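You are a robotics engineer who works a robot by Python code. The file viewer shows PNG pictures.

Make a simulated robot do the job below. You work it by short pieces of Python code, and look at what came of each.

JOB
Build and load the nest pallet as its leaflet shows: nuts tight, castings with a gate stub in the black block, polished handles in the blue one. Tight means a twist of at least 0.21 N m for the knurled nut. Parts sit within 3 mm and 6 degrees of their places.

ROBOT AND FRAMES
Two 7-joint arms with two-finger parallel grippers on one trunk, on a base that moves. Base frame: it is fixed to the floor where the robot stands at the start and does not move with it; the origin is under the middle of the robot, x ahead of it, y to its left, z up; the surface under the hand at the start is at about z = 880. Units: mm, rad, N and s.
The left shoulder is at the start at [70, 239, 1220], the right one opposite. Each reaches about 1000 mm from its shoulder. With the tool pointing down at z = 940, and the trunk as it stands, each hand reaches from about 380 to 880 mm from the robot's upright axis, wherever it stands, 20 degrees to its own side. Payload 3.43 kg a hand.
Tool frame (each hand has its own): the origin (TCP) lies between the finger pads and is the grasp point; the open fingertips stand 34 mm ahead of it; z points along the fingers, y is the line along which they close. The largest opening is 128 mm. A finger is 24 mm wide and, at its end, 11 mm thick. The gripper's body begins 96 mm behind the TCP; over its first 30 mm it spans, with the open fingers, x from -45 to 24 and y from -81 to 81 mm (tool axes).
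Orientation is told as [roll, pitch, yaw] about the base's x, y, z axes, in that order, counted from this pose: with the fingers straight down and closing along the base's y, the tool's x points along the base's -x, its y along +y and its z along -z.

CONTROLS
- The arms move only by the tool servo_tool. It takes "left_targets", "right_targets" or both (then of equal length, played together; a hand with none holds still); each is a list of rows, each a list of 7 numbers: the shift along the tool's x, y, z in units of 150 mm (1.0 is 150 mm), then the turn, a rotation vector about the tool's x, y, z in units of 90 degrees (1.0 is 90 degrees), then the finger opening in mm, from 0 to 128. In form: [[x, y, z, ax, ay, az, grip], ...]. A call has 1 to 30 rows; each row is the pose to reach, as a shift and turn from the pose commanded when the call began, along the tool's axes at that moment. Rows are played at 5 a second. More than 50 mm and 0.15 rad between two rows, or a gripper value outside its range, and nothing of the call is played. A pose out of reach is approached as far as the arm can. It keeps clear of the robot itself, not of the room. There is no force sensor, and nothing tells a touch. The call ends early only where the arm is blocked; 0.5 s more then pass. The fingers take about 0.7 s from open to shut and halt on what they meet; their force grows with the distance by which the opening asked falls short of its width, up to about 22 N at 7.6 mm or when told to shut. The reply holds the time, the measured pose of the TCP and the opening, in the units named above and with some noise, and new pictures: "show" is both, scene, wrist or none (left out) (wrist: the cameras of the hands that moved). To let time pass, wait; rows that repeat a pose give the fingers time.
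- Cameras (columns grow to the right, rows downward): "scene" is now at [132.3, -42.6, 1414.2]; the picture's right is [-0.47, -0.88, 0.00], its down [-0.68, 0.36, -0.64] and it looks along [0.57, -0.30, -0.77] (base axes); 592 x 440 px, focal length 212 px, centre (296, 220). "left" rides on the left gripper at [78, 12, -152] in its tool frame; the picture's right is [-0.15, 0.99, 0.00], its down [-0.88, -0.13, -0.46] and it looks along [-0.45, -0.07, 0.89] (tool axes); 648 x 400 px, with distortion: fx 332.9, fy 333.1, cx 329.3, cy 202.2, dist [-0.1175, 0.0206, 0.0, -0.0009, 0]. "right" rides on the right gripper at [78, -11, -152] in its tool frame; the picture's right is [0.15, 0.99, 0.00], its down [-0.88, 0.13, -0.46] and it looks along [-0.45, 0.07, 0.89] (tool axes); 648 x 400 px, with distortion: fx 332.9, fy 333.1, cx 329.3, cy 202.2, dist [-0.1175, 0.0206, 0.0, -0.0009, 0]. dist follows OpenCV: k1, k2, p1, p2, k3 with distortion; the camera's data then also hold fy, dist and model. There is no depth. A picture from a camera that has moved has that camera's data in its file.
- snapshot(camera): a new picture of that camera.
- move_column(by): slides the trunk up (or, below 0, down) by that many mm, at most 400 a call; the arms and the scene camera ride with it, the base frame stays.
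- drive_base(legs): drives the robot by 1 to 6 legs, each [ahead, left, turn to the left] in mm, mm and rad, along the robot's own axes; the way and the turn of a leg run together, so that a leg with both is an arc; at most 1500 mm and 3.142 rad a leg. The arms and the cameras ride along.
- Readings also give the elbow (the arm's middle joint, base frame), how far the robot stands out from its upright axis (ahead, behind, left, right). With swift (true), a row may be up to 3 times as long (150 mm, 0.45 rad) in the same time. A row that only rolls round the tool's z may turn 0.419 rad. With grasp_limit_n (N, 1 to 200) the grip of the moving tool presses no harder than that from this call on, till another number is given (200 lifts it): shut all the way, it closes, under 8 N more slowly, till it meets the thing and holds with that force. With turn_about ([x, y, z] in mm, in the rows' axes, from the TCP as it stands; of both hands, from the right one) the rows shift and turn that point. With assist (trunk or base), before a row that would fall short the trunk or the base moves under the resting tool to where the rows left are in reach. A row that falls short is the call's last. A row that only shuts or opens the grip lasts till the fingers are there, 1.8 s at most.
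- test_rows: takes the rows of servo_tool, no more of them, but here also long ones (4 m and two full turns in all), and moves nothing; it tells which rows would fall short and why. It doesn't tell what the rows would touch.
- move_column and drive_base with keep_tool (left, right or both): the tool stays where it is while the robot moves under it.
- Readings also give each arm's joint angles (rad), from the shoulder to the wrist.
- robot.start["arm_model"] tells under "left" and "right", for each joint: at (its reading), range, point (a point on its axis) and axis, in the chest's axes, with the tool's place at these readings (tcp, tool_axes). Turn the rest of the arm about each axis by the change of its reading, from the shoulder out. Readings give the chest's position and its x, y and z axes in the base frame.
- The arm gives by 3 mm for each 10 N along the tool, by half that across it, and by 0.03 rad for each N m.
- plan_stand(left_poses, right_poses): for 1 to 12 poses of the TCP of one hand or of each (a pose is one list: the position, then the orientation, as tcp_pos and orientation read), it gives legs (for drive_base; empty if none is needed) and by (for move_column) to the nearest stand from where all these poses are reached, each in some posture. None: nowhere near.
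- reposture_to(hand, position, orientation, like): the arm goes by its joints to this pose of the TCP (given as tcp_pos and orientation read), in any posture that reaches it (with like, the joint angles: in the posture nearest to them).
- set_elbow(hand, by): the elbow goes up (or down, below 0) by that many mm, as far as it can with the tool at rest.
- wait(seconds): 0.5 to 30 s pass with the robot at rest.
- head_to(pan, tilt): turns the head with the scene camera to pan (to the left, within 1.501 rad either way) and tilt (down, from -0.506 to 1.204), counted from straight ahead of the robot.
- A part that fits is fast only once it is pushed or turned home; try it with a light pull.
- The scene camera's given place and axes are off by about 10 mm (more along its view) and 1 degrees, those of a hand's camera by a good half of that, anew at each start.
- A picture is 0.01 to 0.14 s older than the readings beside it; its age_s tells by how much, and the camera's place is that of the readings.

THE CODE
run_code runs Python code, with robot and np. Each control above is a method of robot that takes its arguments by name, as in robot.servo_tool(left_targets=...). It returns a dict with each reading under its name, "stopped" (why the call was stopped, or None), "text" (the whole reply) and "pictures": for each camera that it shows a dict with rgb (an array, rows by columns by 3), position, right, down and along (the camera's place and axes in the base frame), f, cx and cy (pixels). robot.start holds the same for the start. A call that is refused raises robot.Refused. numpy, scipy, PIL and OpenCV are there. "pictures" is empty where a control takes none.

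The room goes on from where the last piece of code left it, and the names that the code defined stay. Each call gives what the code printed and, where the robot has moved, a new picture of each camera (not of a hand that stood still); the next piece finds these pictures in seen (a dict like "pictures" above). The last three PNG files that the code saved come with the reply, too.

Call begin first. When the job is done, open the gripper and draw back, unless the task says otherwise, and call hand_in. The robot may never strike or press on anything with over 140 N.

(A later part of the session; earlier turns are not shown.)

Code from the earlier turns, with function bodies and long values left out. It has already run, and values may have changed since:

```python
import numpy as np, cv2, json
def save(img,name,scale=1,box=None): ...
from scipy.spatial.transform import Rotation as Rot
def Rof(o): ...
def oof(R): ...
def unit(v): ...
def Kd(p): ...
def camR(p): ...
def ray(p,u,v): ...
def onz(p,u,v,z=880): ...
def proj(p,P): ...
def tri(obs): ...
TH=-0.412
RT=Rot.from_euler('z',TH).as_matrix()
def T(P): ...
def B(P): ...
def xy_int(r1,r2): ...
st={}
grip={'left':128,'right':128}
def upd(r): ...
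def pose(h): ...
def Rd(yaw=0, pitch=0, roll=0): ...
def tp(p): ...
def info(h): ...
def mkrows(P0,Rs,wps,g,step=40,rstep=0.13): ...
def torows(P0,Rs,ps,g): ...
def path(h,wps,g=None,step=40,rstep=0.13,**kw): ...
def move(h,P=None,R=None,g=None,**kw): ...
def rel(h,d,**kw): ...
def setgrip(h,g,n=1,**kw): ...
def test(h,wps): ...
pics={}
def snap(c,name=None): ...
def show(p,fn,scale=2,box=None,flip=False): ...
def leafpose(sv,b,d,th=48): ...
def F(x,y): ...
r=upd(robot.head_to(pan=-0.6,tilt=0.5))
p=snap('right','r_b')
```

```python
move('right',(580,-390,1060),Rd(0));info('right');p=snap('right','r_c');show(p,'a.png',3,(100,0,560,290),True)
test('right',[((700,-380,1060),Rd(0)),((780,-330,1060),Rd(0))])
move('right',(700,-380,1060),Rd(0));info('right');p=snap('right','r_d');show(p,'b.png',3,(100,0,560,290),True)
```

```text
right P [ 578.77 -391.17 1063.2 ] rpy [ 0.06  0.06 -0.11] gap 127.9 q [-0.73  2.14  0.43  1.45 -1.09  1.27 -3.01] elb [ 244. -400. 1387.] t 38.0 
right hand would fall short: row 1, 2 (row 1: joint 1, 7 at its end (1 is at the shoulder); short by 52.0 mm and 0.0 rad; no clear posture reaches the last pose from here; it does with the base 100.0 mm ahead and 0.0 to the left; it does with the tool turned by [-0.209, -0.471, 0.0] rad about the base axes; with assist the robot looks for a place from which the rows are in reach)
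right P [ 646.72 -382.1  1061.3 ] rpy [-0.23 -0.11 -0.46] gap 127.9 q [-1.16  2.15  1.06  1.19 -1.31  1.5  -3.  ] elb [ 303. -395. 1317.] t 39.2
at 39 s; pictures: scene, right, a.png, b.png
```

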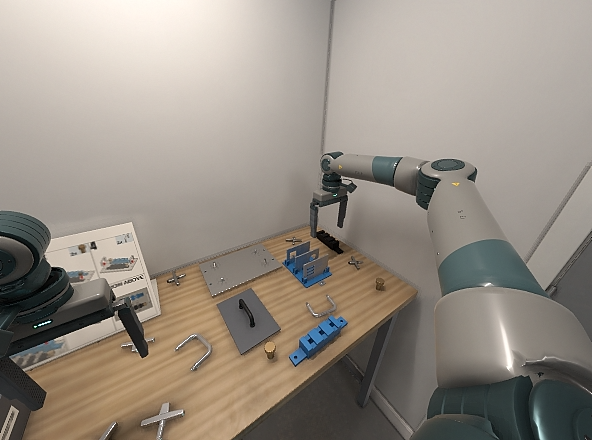

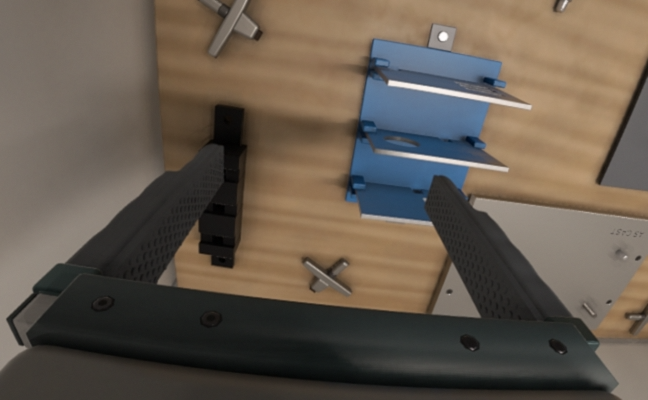

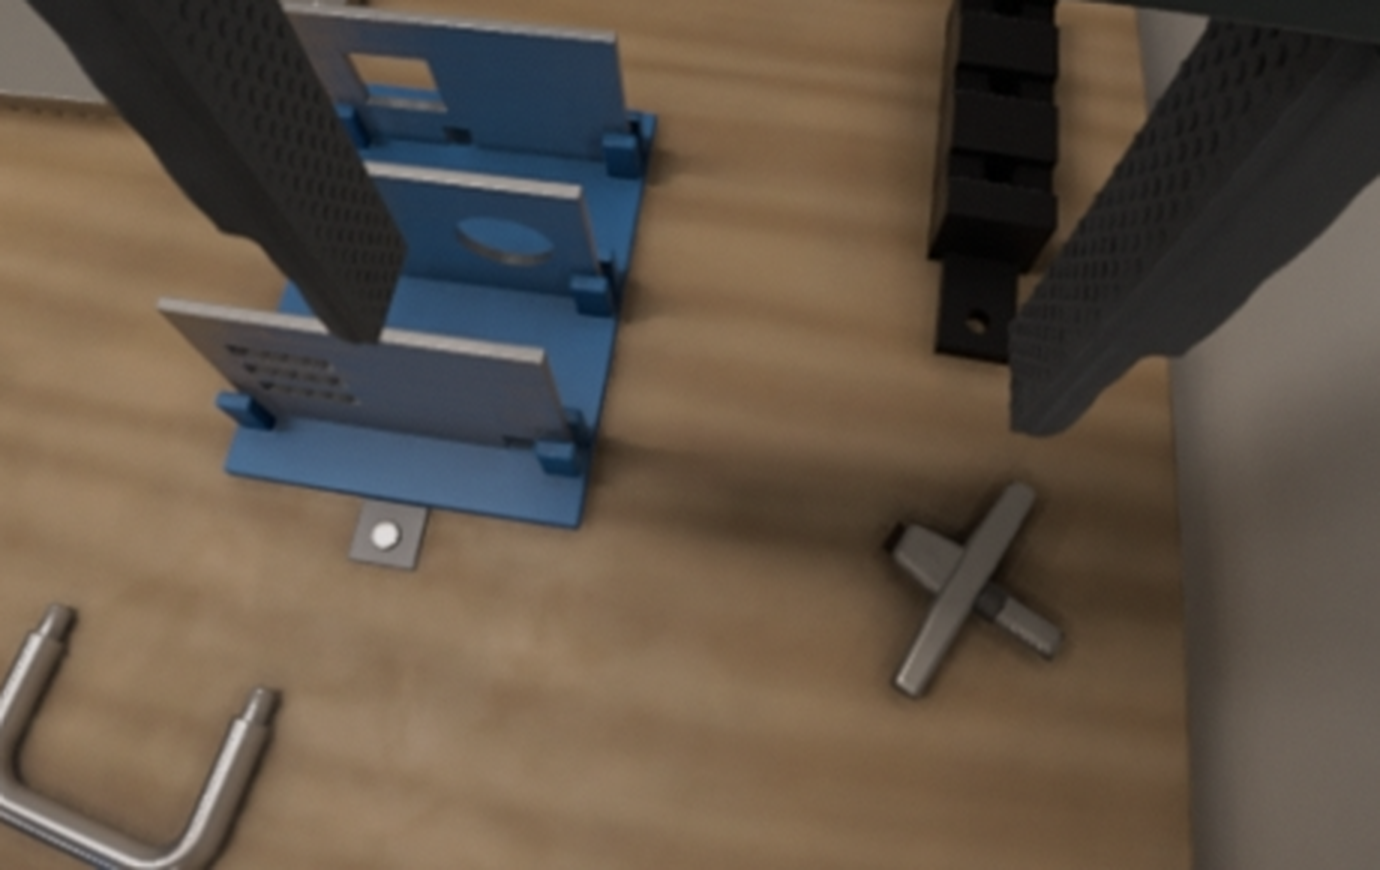

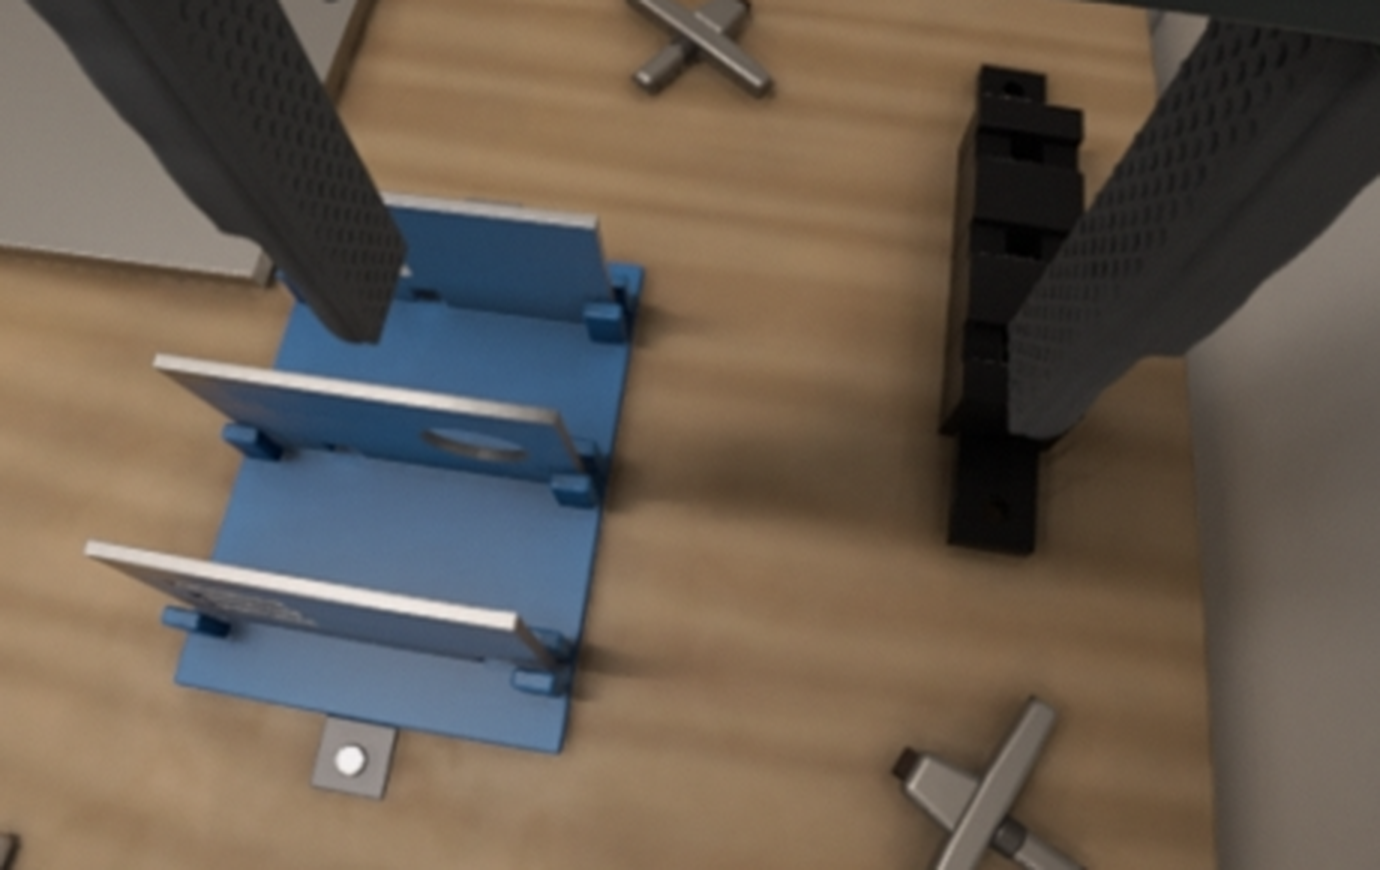

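```python
move('right',(560,-300,1100),Rd(0));info('right')
AM=robot.start['arm_model']
def fk_chest(h,q):
    m=AM[h];R=np.eye(3);t=np.zeros(3);pts=[];axs=[]
    for i in range(7):
        p=np.array(m['point'][i]);a=unit(m['axis'][i])
        pts.append(R@p+t);axs.append(R@a)
        Ri=Rot.from_rotvec(a*(q[i]-m['at'][i])).as_matrix()
        t=R@(p-Ri@p)+t;R=R@Ri
    return R@np.array(m['tcp'])+t,R@np.array(m['tool_axes']).T,np.array(pts),np.array(axs)
def chest():
    A=np.array(st['chest axes']).T;U,_,Vt=np.linalg.svd(A)
    return T(st['chest position']),RT.T@U@Vt
def fk(h,q,ch=None):
    c,C=ch or chest();P,R,pts,axs=fk_chest(h,q)
    return C@P+c,C@R,pts@C.T+c,axs@C.T
for h in('left','right'):
    P,R,pts,_=fk(h,st[h+'_joint angles']);print(P,pose(h)[0],np.degrees(oof(R)),pts[3],T(st[h+'_elbow']))
print(chest())
from scipy.optimize import least_squares
def ik(h,P,R,q0,ch=None,w=0.02,elb=None):
    rg=np.array(AM[h]['range']);q0=np.clip(np.array(q0,float),rg[:,0]+.02,rg[:,1]-.02)
    def f(q):
        p,r,pts,_=fk(h,q,ch)
        e=[(p-P)/100,Rot.from_matrix(r@R.T).as_rotvec()*2,w*(q-q0)]
        if elb is not None: e.append([(pts[3][2]-elb)/2000])
        return np.concatenate(e)
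    s_=least_squares(f,q0,bounds=(rg[:,0]+.01,rg[:,1]-.01))
    p,r,pts,_=fk(h,s_.x,ch)
    return s_.x,round(np.linalg.norm(p-P),1),pts[3].round()
c,C=chest()
for q0 in ([1.56,.4,1.6,2,1.6,1.5,1.5],[1.56,.4,-1.6,2,-1.6,1.5,-1.5],[1.56,.4,1.6,2,-1.6,1.5,-1.5],st['right_joint angles']):
    print(ik('right',np.array([560,-300,1100]),Rd(0),q0))
```

```text
right P [ 559.89 -300.76 1099.2 ] rpy [-0.23 -0.34 -0.  ] gap 127.9 q [-0.82  2.05  0.81  1.67 -1.26  1.47 -2.69] elb [ 236. -417. 1360.] t 40.6 
[ 476.79  302.7  1079.04] [ 481.96  300.33 1077.6 ] [-0.01 -0.26  0.39] [ 431.09  636.39 1282.5 ] [ 431.32  638.22 1285.4 ]
[ 556.32 -298.73 1101.97] [ 559.89 -300.76 1099.2 ] [-0.33 -0.55 -0.1 ] [ 237.7  -415.08 1359.27] [ 236.39 -416.82 1360.3 ]
(array([  -6.35,  189.84, 1224.8 ]), array([[ 1., -0.,  0.],
       [ 0.,  1., -0.],
       [-0.,  0.,  1.]]))
(array([ 1.72, -0.24,  1.47,  1.65,  1.42,  1.69,  1.72]), np.float64(0.0), array([ 478.,   25., 1290.]))
(array([ 1.74,  1.17, -1.5 ,  1.65, -1.49,  1.79, -2.64]), np.float64(0.0), array([ 256., -428., 1260.]))
(array([ 2.25, -0.09,  2.23,  1.65, -2.31, -1.07, -1.12]), np.float64(0.0), array([ 406.,  -35., 1479.]))
(array([-0.83,  2.06,  0.82,  1.65, -1.25,  1.47, -2.71]), np.float64(0.0), array([ 242., -413., 1359.]))
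at 41 s; pictures: scene, right
```

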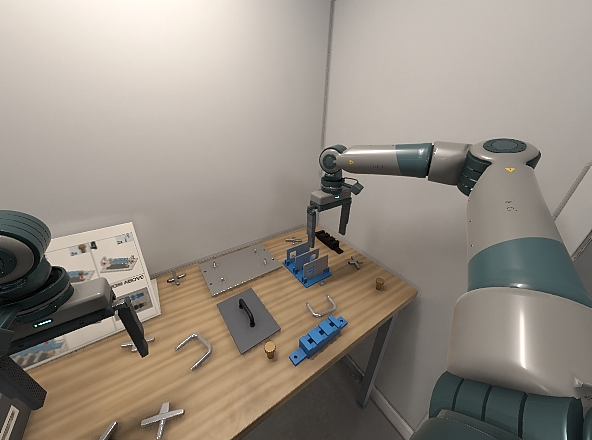

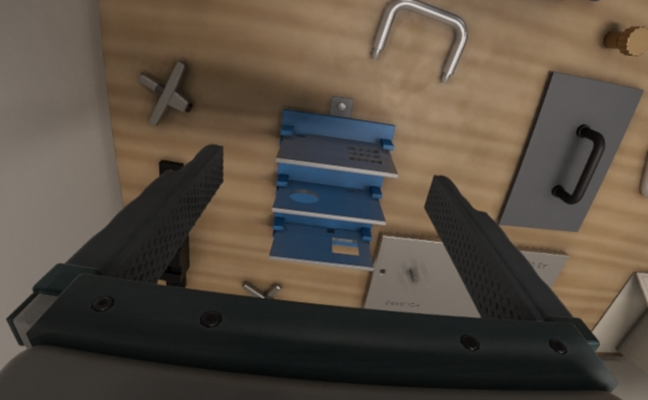

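```python
def base(): 
    x,y,hd=st['robot x, y, heading'];return T([x,y,0])[:2],hd-TH
def drive_to(a,b,hd=0,**kw):
    (a0,b0),h0=base();d=np.array([a-a0,b-b0]);c_,s_=np.cos(h0),np.sin(h0)
    legs=[[float(c_*d[0]+s_*d[1]),float(-s_*d[0]+c_*d[1]),0]]
    if abs(hd-h0)>0.02: legs.append([0,0,float(hd-h0)])
    r=upd(robot.drive_base(legs=legs,**kw));print('base',base(),r['stopped'])
def repost(h,P,R,like):
    try:
        r=upd(robot.reposture_to(hand=h,position=list(map(float,B(P))),orientation=list(map(float,oof(RT@R))),like=list(map(float,like))));info(h);return True
    except robot.Refused as e: print('refused',e);return False
move('left',(480,220,1150),Rd(0));info('left')
move('right',(480,-250,1200),Rd(0));info('right')
drive_to(-40,340)
info('left');info('right')
P=pose('right')[0]
q,e,el=ik('right',P,Rd(0),[1.74,1.17,-1.5,1.65,1.65,-1.79,0.5]);print(q,e,el)
repost('right',P,Rd(0),q)
```

```text
left P [ 479.14  217.14 1150.8 ] rpy [-0.34  0.11 -0.11] gap 128.1 q [ 1.82  0.36 -1.41  1.93 -1.26  1.71 -1.54] elb [ 453.  554. 1332.] t 42.3 
right P [ 480.51 -250.22 1199.5 ] rpy [ 0.06 -0.17 -0.06] gap 127.9 q [-0.55  2.02  0.84  1.89 -1.14  1.67 -2.5 ] elb [ 188. -423. 1388.] t 43.7 
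base (array([-37.62, 341.3 ]), 0.0) None
left P [ 452.68  369.6  1152.1 ] rpy [-0.4   0.11 -0.06] gap 128.1 q [ 1.82  0.36 -1.41  1.93 -1.26  1.71 -1.54] elb [ 429.  706. 1333.] t 45.6 
right P [ 453.98  -98.12 1202.2 ] rpy [-0.06 -0.17  0.11] gap 127.9 q [-0.55  2.02  0.84  1.89 -1.14  1.67 -2.5 ] elb [ 163. -272. 1393.] t 45.6 
[ 1.92  1.19 -1.42  1.87  1.85 -1.98  0.75] 0.0 [ 209. -282. 1295.]
right P [ 453.45  -99.66 1202.3 ] rpy [0.11 0.06 0.11] gap 127.9 q [ 1.96  1.2  -1.44  1.88  1.87 -1.98  0.76] elb [ 205. -285. 1298.] t 53.8
at 54 s; pictures: scene, right, left
```

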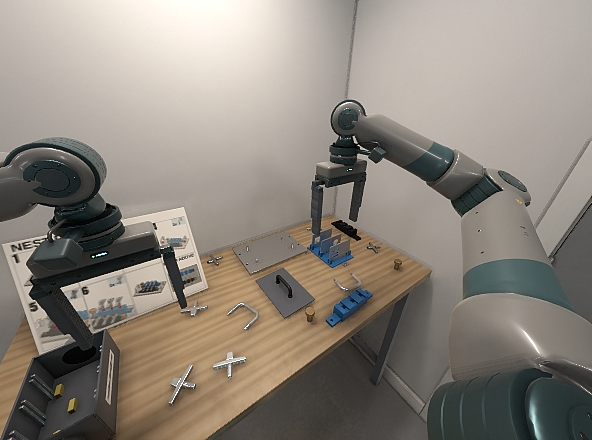

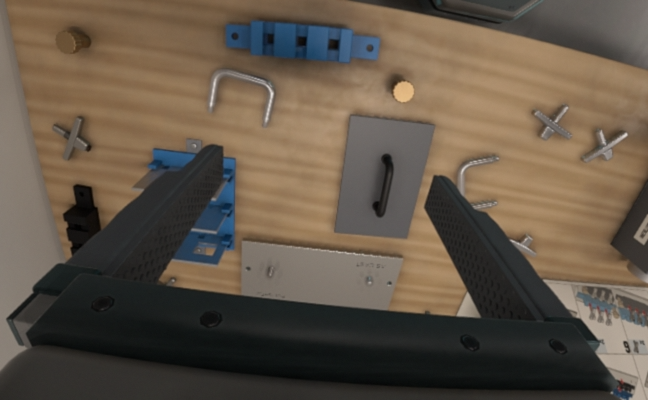

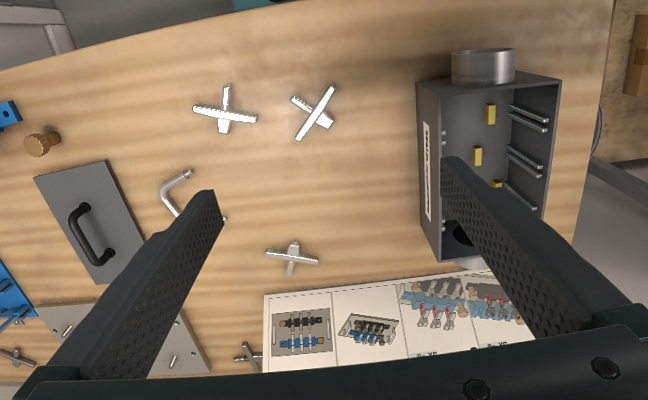

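```python
move('left',(470,400,1180),Rd(0));info('left')
P=pose('left')[0];q=np.array(st['left_joint angles']);q[4]+=np.pi;q[5]*=-1;q[6]+=np.pi
q,e,el=ik('left',P,Rd(0),q);print(q,e,el)
repost('left',P,Rd(0),q)
move('right',(540,20,1150),Rd(0));info('right')
move('left',(450,480,1180),Rd(0));info('left')
upd(robot.head_to(pan=-0.3,tilt=0.85));
drive_to(120,190);info('left');info('right')
```

```text
left P [ 469.15  401.57 1181.6 ] rpy [ 0.11  0.06 -0.06] gap 128.1 q [ 1.87  0.42 -1.42  1.89 -1.22  1.75 -1.63] elb [ 413.  731. 1351.] t 55.6 
[ 1.87  0.42 -1.42  1.87  1.91 -1.74  1.49] 0.0 [ 414.  728. 1349.]
left P [ 470.5   402.49 1182.9 ] rpy [ 0.11  0.06 -0.  ] gap 128.1 q [ 1.87  0.43 -1.4   1.89  1.92 -1.75  1.51] elb [ 414.  728. 1350.] t 61.5 
right P [ 540.38   18.32 1146.9 ] rpy [-0.    0.06  0.11] gap 127.9 q [ 1.88  0.92 -1.56  1.79  1.81 -1.77  0.9 ] elb [ 307. -220. 1312.] t 62.9 
left P [ 449.3  480.2 1180.6] rpy [ 0.06  0.06 -0.06] gap 128.1 q [ 1.91  0.62 -1.44  2.02  1.96 -1.73  1.45] elb [ 374.  807. 1347.] t 64.1 
base (array([123.04, 189.42]), 0.008999999999999952) None
left P [ 606.21  331.93 1179.2 ] rpy [ 0.06 -0.06  0.06] gap 128.1 q [ 1.91  0.62 -1.44  2.02  1.96 -1.74  1.45] elb [ 531.  655. 1353.] t 67.8 
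right P [ 698.95 -130.75 1148.6 ] rpy [ 0.11 -0.17  0.34] gap 127.9 q [ 1.88  0.93 -1.56  1.79  1.81 -1.77  0.9 ] elb [ 466. -367. 1312.] t 67.8
at 68 s; pictures: scene, right, left
```

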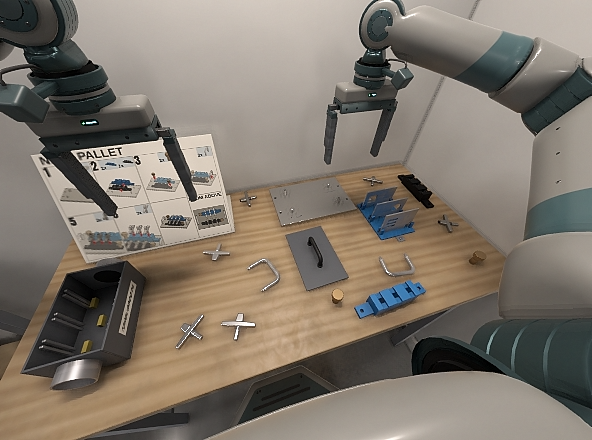

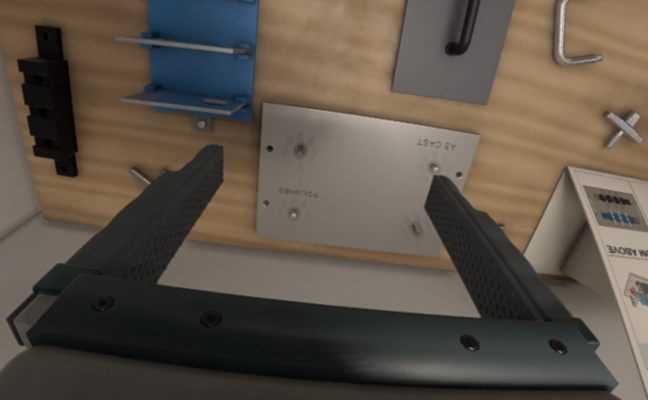

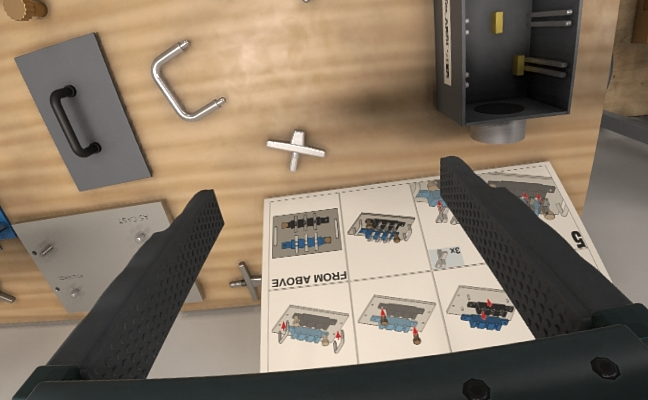

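```python
def settle(h,n=2): 
    upd(robot.servo_tool(**{h+'_targets':[[0,0,0,0,0,0,float(grip[h])]]*n},show='none'))
def look(h,P,R,name=None,**kw):
    move(h,P,R,**kw);settle(h);return snap(h,name)
poses=[((780,-70,1100),Rd(0)),((790,-70,1000),Rd(0)),((790,0,970),Rd(0)),((790,-130,975),Rd(0)),((780,-100,1030),Rd(45)),((770,-70,1040),Rd(80)),((780,-40,1000),Rd(-45)),((770,-70,1030),Rd(-85)),((760,-70,1000),Rd(0,-25)),((780,-70,1020),Rd(0,0,20)),((780,-70,1020),Rd(0,0,-20)),((700,-60,1020),Rd(0,-10))]
for i,(P,R) in enumerate(poses):
    look('right',P,R,'calR%d'%i);info('right')
def mosaic(names,fn,cols=3,scale=1):
    ims=[pics[n]['rgb'] if isinstance(n,str) else n for n in names]
    while len(ims)%cols: ims.append(np.zeros_like(ims[0]))
    save(np.vstack([np.hstack(ims[i:i+cols]) for i in range(0,len(ims),cols)]),fn,scale)
mosaic(['calR%d'%i for i in range(6)],'a.png',2);mosaic(['calR%d'%i for i in range(6,12)],'b.png',2)
```

```text
right P [ 779.37  -70.07 1098.7 ] rpy [ 0.11 -0.06 -0.17] gap 127.9 q [ 1.77  0.72 -1.58  1.56  1.72 -1.69  0.86] elb [ 533. -302. 1293.] t 70.1 
right P [789.57 -71.18 999.4 ] rpy [-0.11  0.23  0.34] gap 127.9 q [ 1.63  0.71 -1.64  1.55  1.62 -1.54  0.84] elb [ 538. -303. 1249.] t 71.8 
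right P [793.77   1.37 971.7 ] rpy [ 0.06  0.   -0.17] gap 127.9 q [ 1.58  0.59 -1.63  1.54  1.57 -1.51  0.96] elb [ 567. -255. 1232.] t 73.5 
right P [ 787.11 -130.97  972.4 ] rpy [ 0.06  0.   -0.17] gap 127.9 q [ 1.57  0.81 -1.64  1.54  1.57 -1.5   0.74] elb [ 513. -332. 1233.] t 75.5 
right P [ 779.05  -99.79 1030.7 ] rpy [-0.06  0.23 44.92] gap 127.9 q [ 1.67  0.78 -1.61  1.59  1.64 -1.6   0.03] elb [ 520. -319. 1261.] t 78.3 
right P [ 770.75  -70.56 1041.2 ] rpy [-0.17  0.17 80.16] gap 127.9 q [ 1.67  0.74 -1.59  1.63  1.64 -1.61 -0.5 ] elb [ 532. -311. 1263.] t 80.3 
right P [ 779.2   -38.71 1000.2 ] rpy [  0.     0.06 -44.75] gap 127.9 q [ 1.66  0.68 -1.66  1.6   1.64 -1.53  1.71] elb [ 548. -288. 1250.] t 84.7 
right P [ 770.73  -71.01 1028.8 ] rpy [  0.06   0.29 -85.2 ] gap 127.9 q [ 1.71  0.75 -1.66  1.63  1.67 -1.56  2.37] elb [ 527. -313. 1269.] t 86.9 
right P [ 759.8   -69.24 1000.4 ] rpy [ -0.06 -25.21   0.17] gap 127.9 q [ 1.7   0.9  -1.76  2.04  1.19 -1.29  1.22] elb [ 486. -360. 1252.] t 90.3 
right P [ 780.    -71.76 1019.7 ] rpy [19.71  0.34 -0.29] gap 127.9 q [ 1.66  0.85 -1.64  1.56  1.9  -1.34  0.69] elb [ 500. -346. 1242.] t 92.5 
right P [ 781.63  -67.23 1020.7 ] rpy [-19.77  -0.34   0.23] gap 127.9 q [ 1.82  0.56 -1.9   1.59  1.58 -1.66  0.99] elb [ 562. -247. 1301.] t 94.8 
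right P [ 697.22  -61.12 1018.6 ] rpy [ 0.29 -9.91 -0.11] gap 127.9 q [ 1.8   0.88 -1.79  2.05  1.52 -1.4   1.18] elb [ 486. -354. 1285.] t 96.5
at 97 s; pictures: scene, right, a.png, b.png
```

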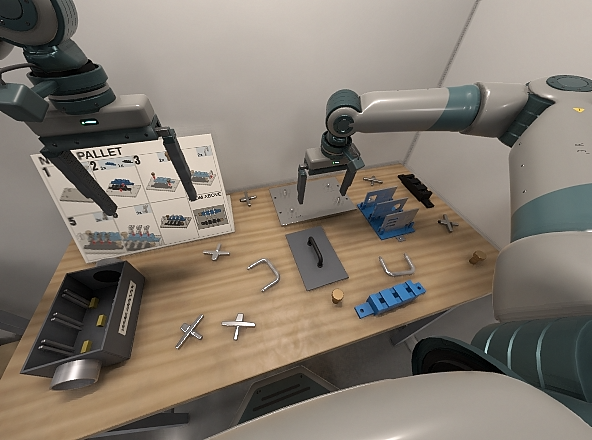

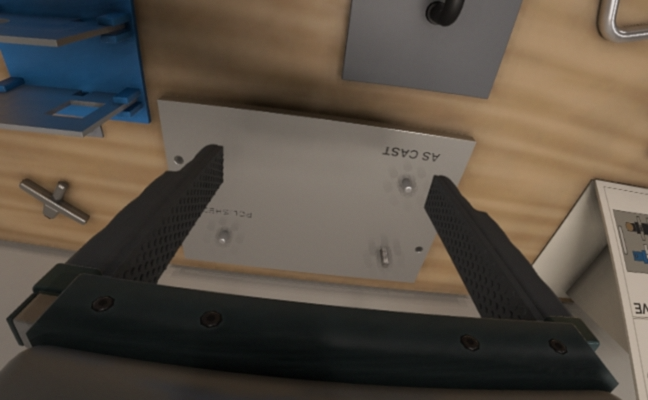

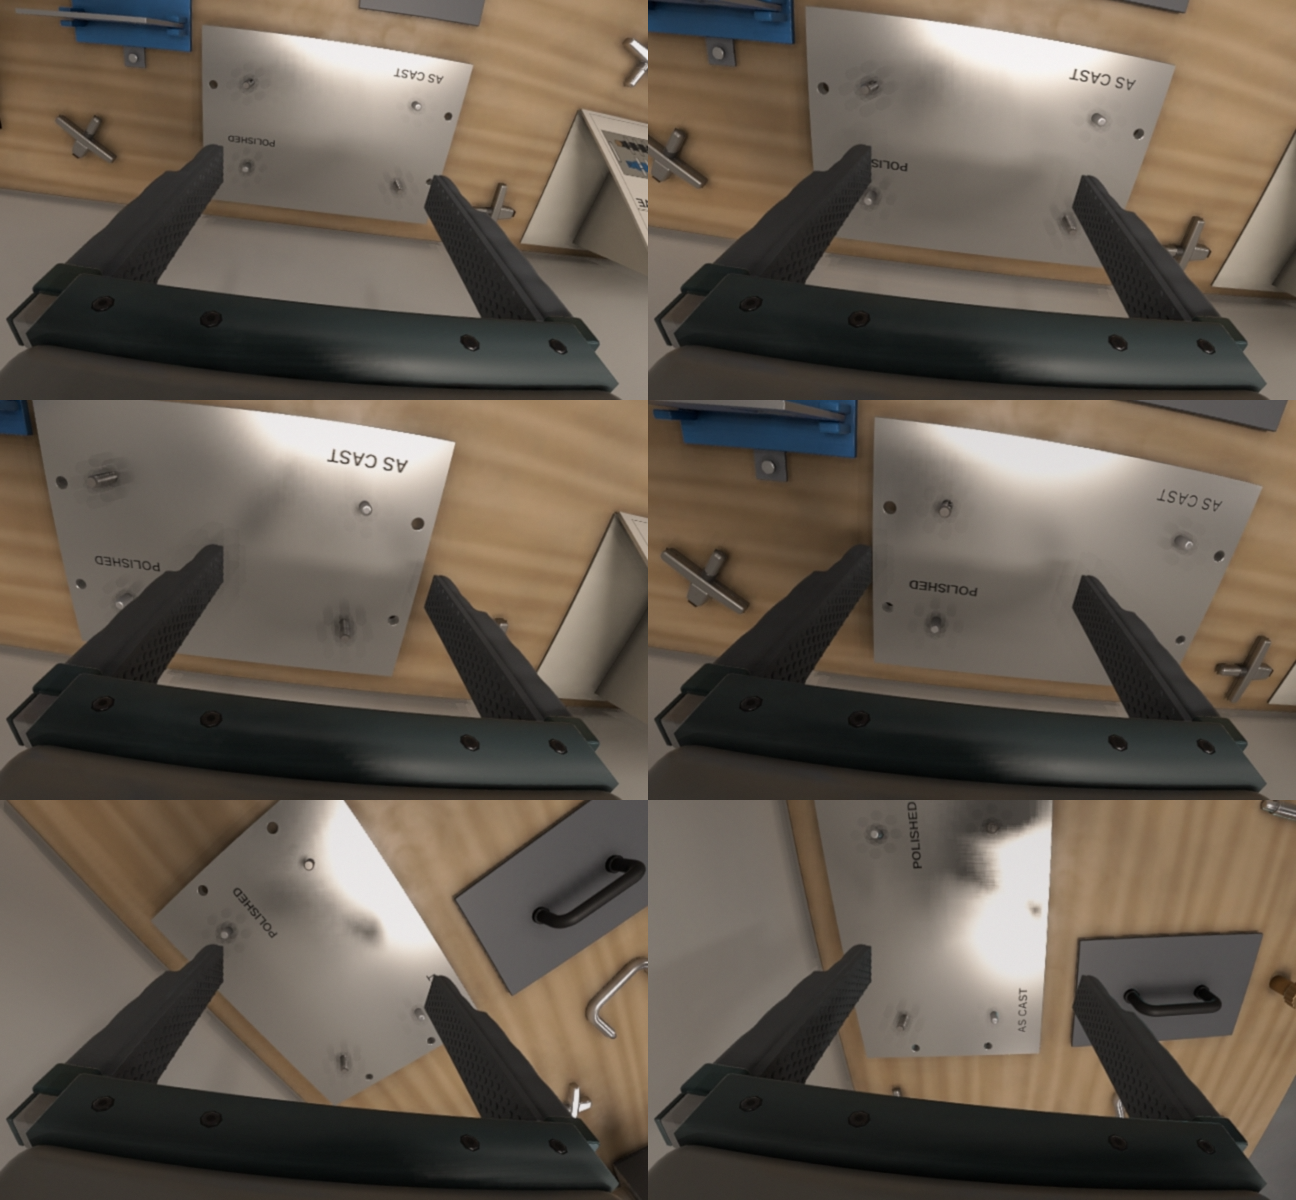

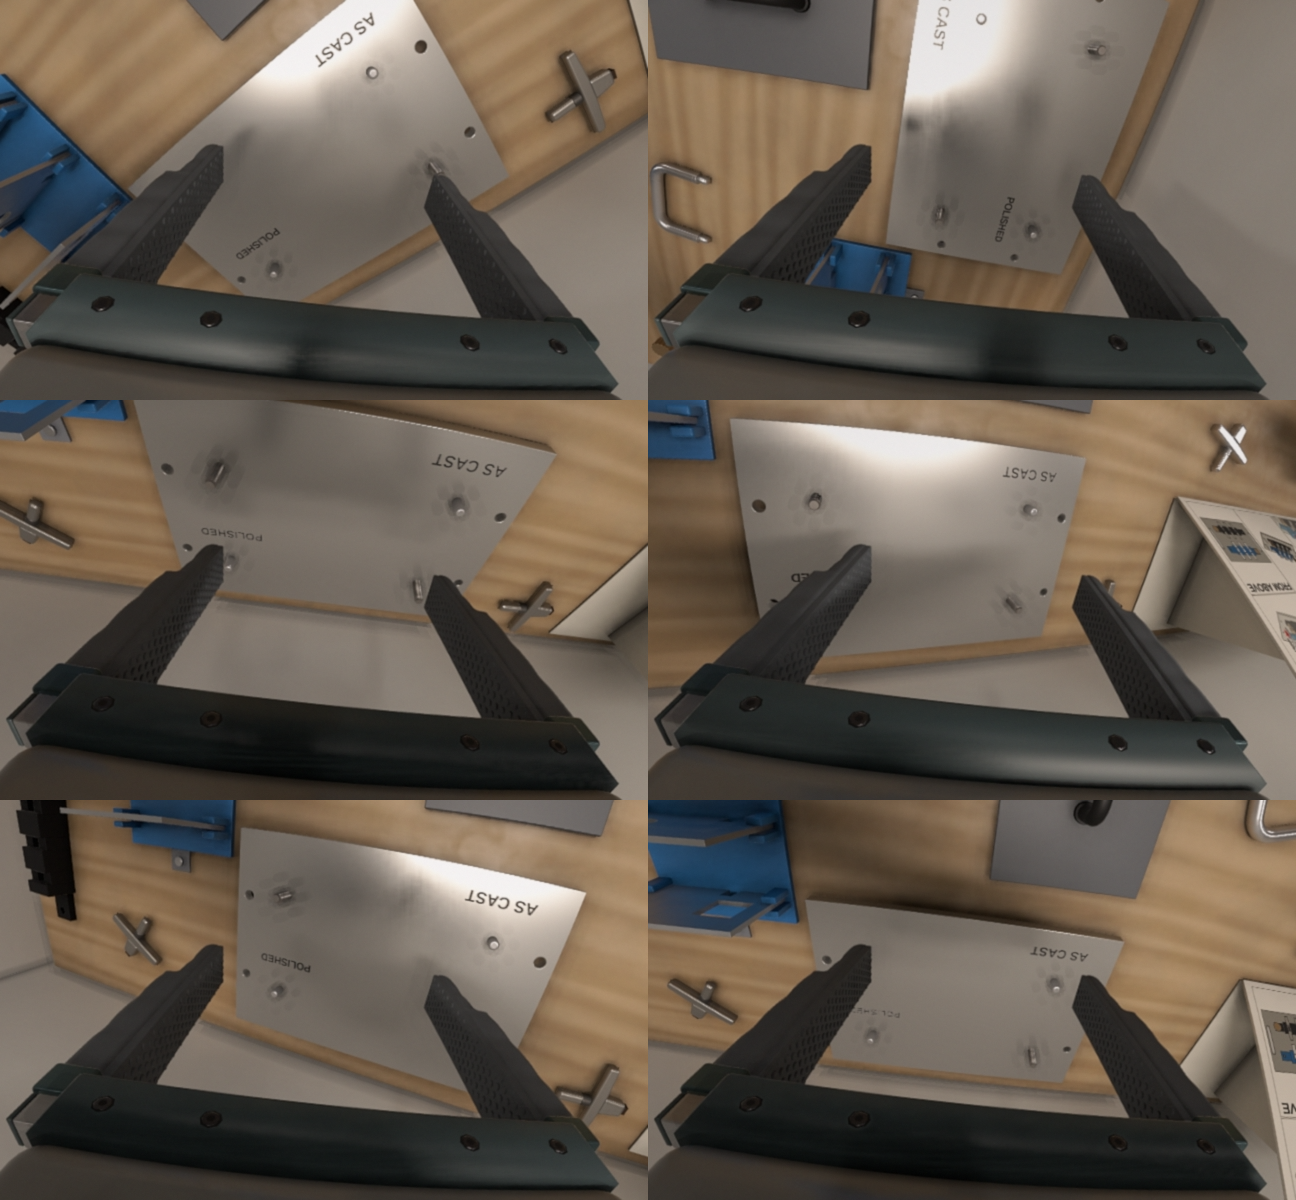

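```python
from scipy.ndimage import map_coordinates,gaussian_filter
def gray(p): return p['rgb'].astype(float).mean(2)
def blob(p,u,v,rmax=9,sign=1):
    g=gaussian_filter(gray(p),0.5)
    for it in range(3):
        pts=[]
        for a in np.linspace(0,2*np.pi,32,endpoint=False):
            rr=np.arange(0,rmax,0.1);pr=map_coordinates(g,[v+rr*np.sin(a),u+rr*np.cos(a)],order=3,mode='nearest')*sign
            d=np.gradient(pr);d[:10]=0;k=np.argmax(d);pts.append((u+rr[k]*np.cos(a),v+rr[k]*np.sin(a)))
        pts=np.array(pts,np.float32);(u,v),ax,an=cv2.fitEllipse(pts)
    return u,v,ax
seedsR={0:dict(FR=(213,84),FL=(448,116)),1:dict(FR=(175,88),FL=(490,133)),2:dict(FR=(62,82),BR=(81,184),FL=(418,123),BL=(393,220)),3:dict(FR=(241,107),BR=(240,207),FL=(571,156),BL=(532,239)),4:dict(FR=(273,28),BR=(203,90),FL=(431,240),BL=(369,276)),5:dict(FL=(340,245),BL=(268,247)),6:dict(FL=(420,47),BL=(470,132),BR=(241,279)),7:dict(FR=(293,244),BR=(366,257)),8:dict(FR=(167,68),BR=(188,147),FL=(500,117)),9:dict(FR=(111,106),FL=(413,118),BL=(395,191)),10:dict(FR=(249,94),BR=(246,172),FL=(540,162)),11:dict(FR=(179,160),BL=(419,249))}
obsR=[]
for i,d in seedsR.items():
    for n,(u,v) in d.items():
        uu,vv,ax=blob(pics['calR%d'%i],u,v);obsR.append(('calR%d'%i,n,uu,vv));print(i,n,round(uu-u,1),round(vv-v,1),np.round(ax,1),end=' | ')
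def corr(p,x):
    q=dict(p);C=camR(p);q['position']=p['position']+C@x[:3];C=C@Rot.from_rotvec(x[3:6]).as_matrix()
    q['right'],q['down'],q['along']=C.T;return q
def calib(obs,X0,fixX=False):
    names=sorted(X0)
    def f(z):
        X=X0 if fixX else dict(zip(names,z[6:].reshape(-1,3)))
        return np.concatenate([proj(corr(pics[k],z),X[n])[0]-(u,v) for k,n,u,v in obs]+[z[:3]/15,z[3:6]/0.03])
    z0=np.r_[np.zeros(6),[] if fixX else np.concatenate([X0[n] for n in names])]
    s_=least_squares(f,z0,loss='soft_l1',f_scale=0.7,x_scale=np.r_[1,1,1,.003,.003,.003,np.ones(len(z0)-6)])
    res=s_.fun[:-6].reshape(-1,2);cov=np.linalg.inv(s_.jac.T@s_.jac)*res.var()
    return s_.x[:6],dict(zip(names,s_.x[6:].reshape(-1,3))),res,np.sqrt(np.diag(cov))
X0={n:tri([(pics[k],u,v) for k,m,u,v in obsR if m==n])[0] for n in('FR','FL','BR','BL')}
print();print(X0)
xR,XH,res,sd=calib(obsR,X0)
print(xR[:3],np.degrees(xR[3:]),XH,res.std(),sd)
for o,r_ in zip(obsR,res): print(o[0],o[1],r_,end=' | ')
p=pics['calR0'];print();print(p['tcp'][1].T@(p['position']-p['tcp'][0]))
print(robot.snapshot(camera='right').keys())
```

```text
0 FR -0.1 0.0 [7.7 9.2] | 0 FL -0.2 -0.1 [7.3 8. ] | 1 FR -0.2 -0.1 [10.2 12.5] | 1 FL 0.2 0.3 [ 9.  11.3] | 2 FR -0.6 0.1 [10.2 14. ] | 2 BR -0.3 -0.7 [ 7.8 11.8] | 2 FL -0.7 0.3 [11.8 13.1] | 2 BL 0.0 -0.4 [ 8.8 11.2] | 3 FR 0.5 0.1 [12.  13.8] | 3 BR -0.8 -0.2 [ 9.5 11.6] | 3 FL -0.4 -0.6 [ 8.4 12. ] | 3 BL -0.0 0.1 [ 6.5 10. ] | 4 FR -0.9 -0.6 [11.1 12.1] | 4 BR -0.6 -0.0 [ 9.3 11.1] | 4 FL -0.4 0.1 [6.5 8. ] | 4 BL -0.1 0.1 [5.2 7.2] | 5 FL -0.4 0.5 [6.2 7.9] | 5 BL -0.4 0.6 [6.1 7.3] | 6 FL 0.4 -0.7 [12.  13.3] | 6 BL -0.8 -0.4 [ 9.2 11.7] | 6 BR 0.2 0.1 [6.  8.4] | 7 FR -0.2 0.0 [6.9 7.9] | 7 BR -0.3 -0.1 [5.9 7.5] | 8 FR 0.1 0.4 [ 8.8 13.7] | 8 BR -0.6 -0.2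 [ 5.7 10. ] | 8 FL -0.1 -0.2 [ 8.  11.8] | 9 FR -0.4 -0.5 [11.9 14.3] | 9 FL -0.1 -0.4 [6.8 9.1] | 9 BL 0.2 0.4 [5.8 7.6] | 10 FR 0.2 0.4 [7.9 9.9] | 10 BR 0.2 0.4 [6.2 8.4] | 10 FL -0.6 -0.1 [10.7 12.7] | 11 FR -0.5 -0.7 [ 7.  10.1] | 11 BL -0.6 -0.4 [4.6 7.5] | 
{'FR': array([ 763.61, -194.61,  894.52]), 'FL': array([761.91,  58.22, 891.27]), 'BR': array([ 842.06, -194.04,  893.41]), 'BL': array([841.36,  59.24, 890.61])}
[-0.48 -1.74 -5.01] [-0.46  0.44 -0.04] {'BL': array([840.12,  61.91, 893.36]), 'BR': array([ 843.51, -194.44,  892.94]), 'FL': array([759.99,  61.13, 893.01]), 'FR': array([ 763.48, -195.25,  893.06])} 0.7264842988850201 [1.32 1.16 1.23 0.   0.   0.   0.83 0.97 1.84 0.91 0.82 1.59 0.65 0.8  1.48 0.63 0.79 1.32]
calR0 FR [ 0.28 -0.41] | calR0 FL [-0.01 -0.48] | calR1 FR [-0.2  -0.38] | calR1 FL [ 0.62 -0.03] | calR2 FR [-0.67 -0.06] | calR2 BR [-0.75 -0.31] | calR2 FL [-0.88 -0.2 ] | calR2 BL [-1.01 -0.16] | calR3 FR [-0.51  0.11] | calR3 BR [-0.19 -0.41] | calR3 FL [-0.68 -0.42] | calR3 BL [-0.69 -0.16] | calR4 FR [0.4 1.6] | calR4 BR [0.81 0.82] | calR4 FL [-0.13  0.28] | calR4 BL [0.06 0.17] | calR5 FL [0.48 0.96] | calR5 BL [0.25 1.02] | calR6 FL [0.55 0.2 ] | calR6 BL [0.39 0.45] | calR6 BR [0.75 0.08] | calR7 FR [ 1.03 -0.41] | calR7 BR [ 0.73 -0.15] | calR8 FR [-0.24 -0.57] | calR8 BR [-0.37 -0.62] | calR8 FL [ 0.01 -0.69] | calR9 FR [1.25 0.67] | calR9 FL [1.11 0.1 ] | calR9 BL [1.01 0.16] | calR10 FR [-0.25  1.03] | calR10 BR [-0.39  0.76] | calR10 FL [-0.58  1.18] | calR11 FR [-0.5  -2.71] | calR11 BL [ 0.16 -1.98] | 
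[  76.44  -11.37 -153.2 ]
dict_keys(['stopped', 'text', 'taken', 'pictures'])
at 97 s; pictures: none, as the robot has not moved
```

```python
for i in range(8):
    r=upd(robot.wait(seconds=0.5));p=snap('right');P,R=pose('right')
    u,v,_=blob(p,179,160)
    print(P,np.degrees(oof(R)),p['position'],R.T@(p['position']-P),np.round(p['along'],4)*1000,round(u,2),round(v,2),p['age_s'],st['chest position'])
print(robot.snapshot(camera='right')['text'])
```

```text
[ 697.4   -61.04 1018.6 ] [ 0.29 -9.91 -0.11] [ 596.26  -71.08 1156.  ] [  75.96   -9.48 -152.81] [ 598.1   67.5 -798.6] 178.34 159.25 0.02 [190.3, 125.8, 1222.3]
[ 697.45  -60.91 1018.5 ] [ 0.17 -9.91 -0.11] [ 596.35  -71.04 1156.  ] [  75.9    -9.88 -152.88] [ 598.1   67.6 -798.5] 178.27 159.17 0.032 [190.3, 125.8, 1222.3]
[ 697.45  -60.91 1018.5 ] [ 0.17 -9.91 -0.11] [ 596.35  -71.04 1156.  ] [  75.9    -9.88 -152.88] [ 598.1   67.6 -798.6] 178.3 159.15 0.045 [190.4, 125.8, 1222.3]
[ 697.45  -60.91 1018.5 ] [ 0.17 -9.91 -0.11] [ 596.35  -71.04 1156.  ] [  75.9    -9.88 -152.88] [ 598.1   67.6 -798.6] 178.29 159.13 0.024 [190.4, 125.8, 1222.3]
[ 697.45  -60.91 1018.5 ] [ 0.17 -9.91 -0.11] [ 596.35  -71.04 1156.  ] [  75.9    -9.88 -152.88] [ 598.1   67.5 -798.6] 178.29 159.17 0.036 [190.4, 125.8, 1222.3]
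[ 697.45  -60.91 1018.5 ] [ 0.17 -9.91 -0.11] [ 596.35  -71.04 1156.  ] [  75.9    -9.88 -152.88] [ 598.1   67.5 -798.6] 178.27 159.16 0.016 [190.4, 125.8, 1222.3]
[ 697.49  -61.   1018.5 ] [ 0.17 -9.91 -0.11] [ 596.35  -71.04 1156.  ] [  75.94   -9.79 -152.88] [ 598.1   67.5 -798.6] 178.28 159.16 0.028 [190.4, 125.8, 1222.3]
[ 697.49  -61.   1018.5 ] [ 0.17 -9.91 -0.11] [ 596.35  -71.04 1156.  ] [  75.94   -9.79 -152.88] [ 598.1   67.5 -798.6] 178.27 159.13 0.04 [190.4, 125.8, 1222.3]
taken
at 101 s; pictures: scene
```

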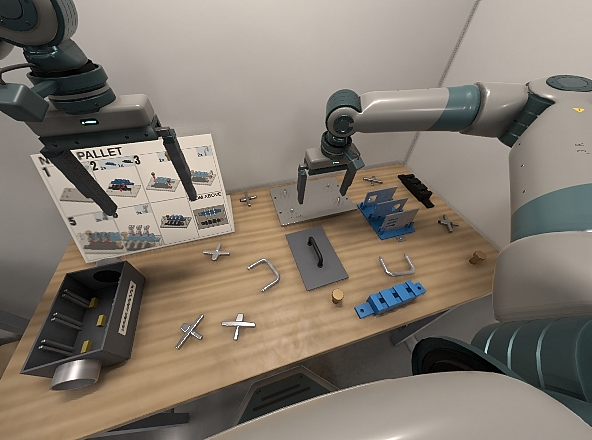

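```python
rels=[]
for i in range(12):
    p=pics['calR%d'%i];P,R=p['tcp'];t=R.T@(p['position']-P);C=R.T@camR(p);rels.append((t,C))
tm=np.mean([t for t,C in rels],0);Cm=Rot.from_matrix([C for t,C in rels]).mean().as_matrix()
for t,C in rels: print(t-tm,1000*Rot.from_matrix(C@Cm.T).as_rotvec())
print(tm,Cm)
obs2=[]
for i in range(12):
    p=dict(pics['calR%d'%i]);P,R=p['tcp'];p['position']=P+R@tm;p['right'],p['down'],p['along']=(R@Cm).T;pics['t_calR%d'%i]=p
obs2=[('t_'+k,n,u,v) for k,n,u,v in obsR]
x2,X2,res2,sd=calib(obs2,X0);print(x2[:3],np.degrees(x2[3:]),X2,res2.std())
for o,r_ in zip(obsR,res2): print(o[0],o[1],r_,end=' | ')
```

```text
[-0.63 -0.13 -1.06] [2.98 1.18 0.32]
[-0.67  0.12  0.57] [ 0.16 -0.84 -0.28]
[ 1.58 -0.1   1.43] [-0.69 -1.01 -0.04]
[-1.1   0.53 -0.17] [-0.78 -1.69  0.88]
[-0.15 -0.15 -1.34] [ 0.02  0.43 -0.58]
[-0.82 -0.58  0.7 ] [-2.65  1.52  0.43]
[0.9  0.05 0.72] [ 0.25 -1.61 -0.06]
[-0.23 -0.36 -1.19] [ 0.42  1.64 -0.07]
[-0.25 -0.66  0.27] [-2.51  0.68  0.78]
[ 0.18 -0.68  0.71] [-1.77  0.25 -0.34]
[2.36 0.28 0.11] [ 2.3   0.27 -1.09]
[-1.17  1.66 -0.76] [ 2.28 -0.83  0.05]
[  77.07  -11.24 -152.14] [[ 0.15 -0.88 -0.45]
 [ 0.99  0.13  0.07]
 [ 0.   -0.46  0.89]]
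[-0.39 -2.02 -4.93] [-0.49  0.26  0.73] {'BL': array([842.19,  60.93, 892.74]), 'BR': array([ 842.03, -195.57,  892.53]), 'FL': array([761.95,  61.64, 892.72]), 'FR': array([ 761.71, -195.36,  892.64])} 0.8669188886611143
calR0 FR [-1.77 -0.3 ] | calR0 FL [-1.1  -0.25] | calR1 FR [-0.25  0.62] | calR1 FL [0.01 0.86] | calR2 FR [ 0.03 -0.91] | calR2 BR [-0.15 -1.  ] | calR2 FL [-0.87 -0.92] | calR2 BL [-1.42 -1.42] | calR3 FR [0.05 1.06] | calR3 BR [0.26 0.77] | calR3 FL [-0.44  0.88] | calR3 BL [-1.01  0.64] | calR4 FR [0.22 0.93] | calR4 BR [0.12 0.82] | calR4 FL [0.33 0.68] | calR4 BL [0.14 0.35] | calR5 FL [0.36 0.96] | calR5 BL [0.3  0.53] | calR6 FL [1.22 0.04] | calR6 BL [0.24 0.22] | calR6 BR [1.22 0.02] | calR7 FR [ 0.5  -0.13] | calR7 BR [ 0.57 -0.01] | calR8 FR [-1.2  -0.68] | calR8 BR [-1.19 -0.45] | calR8 FL [-0.76 -0.94] | calR9 FR [1.19 0.72] | calR9 FL [0.69 0.41] | calR9 BL [0.33 0.3 ] | calR10 FR [-0.76 -2.35] | calR10 BR [-0.64 -1.89] | calR10 FL [ 0.51 -2.58] | calR11 FR [ 0.48 -0.49] | calR11 BL [ 0.96 -0.89] |
at 101 s; pictures: none, as the robot has not moved
```

```python
def raw(h,rows,**kw): return upd(robot.servo_tool(**{h+'_targets':rows},show='none',**kw))
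for d in (2,2,10,10,40,40):
  for sgn in(1,-1):
    raw('right',[[0,sgn*d/150,0,0,0,0,128]]*2)
    raw('right',[[0,-sgn*d/150,0,0,0,0,128]]*3)
    p=snap('right');P,R=pose('right');u,v,_=blob(p,178.3,159.2)
    print(sgn*d,P,np.degrees(oof(R)),p['position'],np.round(p['along'],4)*1000,round(u,2),round(v,2),st['chest position'],T(st['right_elbow']).round())
```

```text
2 [ 697.96  -58.83 1020.6 ] [ 0.29 -9.91 -0.11] [ 595.4   -71.13 1156.  ] [ 598.    68.7 -798.6] 178.07 157.22 [190.4, 125.7, 1222.3] [ 489. -355. 1285.]
-2 [ 698.37  -60.51 1019.5 ] [ 0.17 -9.91 -0.11] [ 595.82  -71.82 1156.5 ] [ 597.8   68.9 -798.6] 179.57 157.26 [190.4, 125.8, 1222.3] [ 486. -355. 1283.]
2 [ 698.97  -60.9  1020.2 ] [ 0.29 -9.91 -0.11] [ 596.71  -73.61 1157.3 ] [ 597.1   69.  -799.1] 180.12 156.65 [190.3, 125.7, 1222.3] [ 490. -356. 1281.]
-2 [ 698.66  -61.69 1019.6 ] [ 0.17 -9.91 -0.11] [ 596.41  -72.43 1155.9 ] [ 598.3   66.  -798.5] 180.05 157.68 [190.4, 125.8, 1222.3] [ 484. -355. 1283.]
10 [ 698.28  -62.29 1019.7 ] [ 0.29 -9.91 -0.11] [ 595.47  -73.28 1155.3 ] [ 598.7   67.9 -798. ] 180.35 157.78 [190.4, 125.8, 1222.3] [ 487. -357. 1281.]
-10 [ 698.06  -61.3  1020.  ] [ 0.17 -9.91 -0.11] [ 595.18  -72.86 1155.9 ] [ 596.8   67.4 -799.5] 179.86 158.15 [190.6, 125.9, 1222.3] [ 485. -355. 1280.]
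10 [ 698.52  -61.1  1019.6 ] [ 0.29 -9.91 -0.11] [ 595.27  -72.82 1155.6 ] [ 597.1   69.3 -799.2] 178.9 158.1 [190.0, 125.1, 1220.5] [ 486. -352. 1284.]
-10 [ 699.63  -62.14 1018.8 ] [ 0.17 -9.91 -0.11] [ 594.88  -74.41 1154.3 ] [ 596.7   67.6 -799.6] 180.26 157.93 [190.6, 125.6, 1220.5] [ 484. -355. 1282.]
40 [ 697.35  -61.93 1019.6 ] [ 0.29 -9.91 -0.11] [ 594.2   -73.62 1154.  ] [ 596.7   68.6 -799.6] 179.76 158.32 [190.3, 125.3, 1223.2] [ 487. -354. 1285.]
-40 [ 697.47  -61.45 1021.6 ] [ 0.17 -9.91 -0.11] [ 593.96  -73.07 1157.6 ] [ 597.8   68.2 -798.8] 181.39 157.72 [190.9, 125.3, 1220.8] [ 482. -354. 1286.]
40 [ 699.76  -62.19 1020.5 ] [ 0.29 -9.91 -0.11] [ 596.03  -72.82 1157.  ] [ 597.2   68.1 -799.3] 179.85 157.19 [192.6, 124.1, 1221.6] [ 485. -350. 1286.]
-40 [ 697.25  -61.43 1022.  ] [ 0.17 -9.91 -0.11] [ 595.86  -73.66 1157.3 ] [ 596.7   66.6 -799.8] 181.4 156.65 [190.4, 125.6, 1223.1] [ 486. -356. 1282.]
at 120 s; pictures: scene
```

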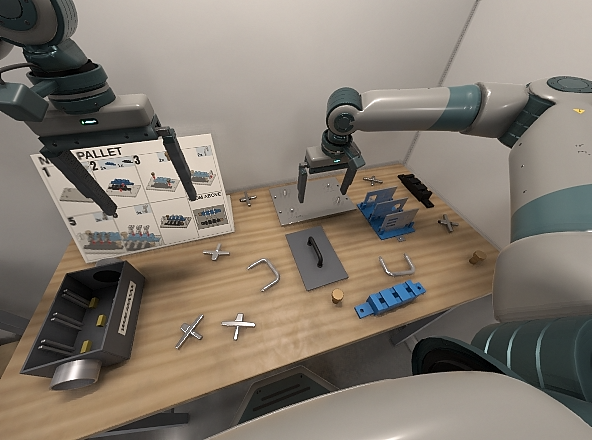

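```python
u,v=181.4,156.6
def rep(tag):
    global u,v
    p=snap('right');P,R=pose('right');u,v,_=blob(p,u,v)
    print(tag,P,np.degrees(oof(R)),p['position'],round(u,2),round(v,2),st['time_s'])
for i in range(3):
    raw('right',[[0,0,0,0,0,0,128]]*2);rep('zero')
for i in range(8):
    raw('right',[[0,0.5/150,0,0,0,0,128]]*2);rep('y+.5')
for i in range(8):
    raw('right',[[0,-0.5/150,0,0,0,0,128]]*2);rep('y-.5')
for i in range(6):
    raw('right',[[1/150,0,0,0,0,0,128]]*2);rep('x+1')
```

```text
zero [ 697.2   -61.34 1021.9 ] [ 0.29 -9.91 -0.11] [ 595.9   -73.75 1157.3 ] 181.31 156.62 120.1
zero [ 697.3  -61.3 1021.9] [ 0.29 -9.91 -0.11] [ 595.99  -73.71 1157.3 ] 181.33 156.52 120.6
zero [ 697.3  -61.3 1021.9] [ 0.17 -9.91 -0.11] [ 595.95  -73.62 1157.3 ] 181.26 156.48 121.1
y+.5 [ 698.51  -62.08 1022.3 ] [ 0.17 -9.91 -0.11] [ 595.75  -73.16 1159.  ] 180.48 156.08 121.7
y+.5 [ 698.68  -61.46 1021.1 ] [ 0.17 -9.91 -0.11] [ 595.75  -73.16 1156.4 ] 180.03 156.41 122.2
y+.5 [ 698.58  -60.74 1021.1 ] [ 0.17 -9.91 -0.11] [ 596.82  -71.38 1157.5 ] 179.22 156.85 122.6
y+.5 [ 697.3   -59.56 1020.7 ] [ 0.17 -9.91 -0.11] [ 595.04  -72.05 1156.4 ] 178.94 157.4 123.2
y+.5 [ 698.27  -59.79 1021.5 ] [ 0.17 -9.91 -0.11] [ 594.39  -70.81 1157.6 ] 178.21 157.16 123.6
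y+.5 [ 698.34  -58.45 1020.5 ] [ 0.17 -9.91 -0.11] [ 594.2   -70.12 1155.3 ] 176.96 157.3 124.4
y+.5 [ 698.55  -58.68 1020.5 ] [ 0.17 -9.91 -0.11] [ 594.51  -70.32 1155.2 ] 177.06 157.19 124.9
y+.5 [ 698.1  -57.9 1021. ] [ 0.17 -9.91 -0.11] [ 594.21  -69.14 1156.7 ] 176.26 156.72 125.4
y-.5 [ 698.32  -59.65 1019.9 ] [ 0.17 -9.91 -0.11] [ 594.23  -69.68 1155.2 ] 177.2 157.77 126.3
y-.5 [ 698.51  -59.57 1019.9 ] [ 0.17 -9.91 -0.11] [ 594.36  -69.73 1155.2 ] 177.0 157.67 126.8
y-.5 [ 697.32  -59.11 1020.2 ] [ 0.29 -9.91 -0.11] [ 595.38  -71.57 1155.5 ] 178.3 157.88 127.6
y-.5 [ 697.6   -58.99 1020.1 ] [ 0.17 -9.91 -0.11] [ 595.66  -71.45 1155.5 ] 178.12 157.67 128.1
y-.5 [ 697.73  -59.04 1020.1 ] [ 0.17 -9.91 -0.11] [ 595.83  -71.6  1155.4 ] 178.09 157.48 128.6
y-.5 [ 696.98  -60.57 1021.4 ] [ 0.29 -9.91 -0.11] [ 594.95  -73.07 1156.7 ] 179.54 157.48 129.2
y-.5 [ 696.88  -60.61 1021.6 ] [ 0.29 -9.91 -0.11] [ 594.99  -73.16 1156.9 ] 179.82 157.27 129.6
y-.5 [ 698.5   -61.32 1020.4 ] [ 0.17 -9.91 -0.11] [ 595.26  -73.04 1156.7 ] 179.55 157.59 130.3
x+1 [ 697.17  -62.01 1020.5 ] [ 0.17 -9.91 -0.11] [ 594.92  -72.76 1156.7 ] 179.74 158.14 130.9
x+1 [ 696.86  -61.06 1020.7 ] [ 0.17 -9.91 -0.11] [ 593.94  -72.53 1155.5 ] 179.72 158.97 131.3
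x+1 [ 694.64  -60.72 1020.8 ] [ 0.17 -9.91 -0.11] [ 592.1   -71.81 1156.5 ] 179.43 160.63 132.1
x+1 [ 693.7   -61.56 1019.7 ] [ 0.17 -9.91 -0.11] [ 592.03  -73.15 1155.5 ] 180.09 161.33 132.7
x+1 [ 693.31  -61.41 1019.2 ] [ 0.17 -9.91 -0.11] [ 591.38  -73.65 1156.3 ] 179.91 161.68 133.3
x+1 [ 692.52  -61.86 1019.8 ] [ 0.17 -9.91 -0.11] [ 589.56  -73.24 1155.2 ] 179.77 162.28 133.8
at 134 s; pictures: scene, right
```

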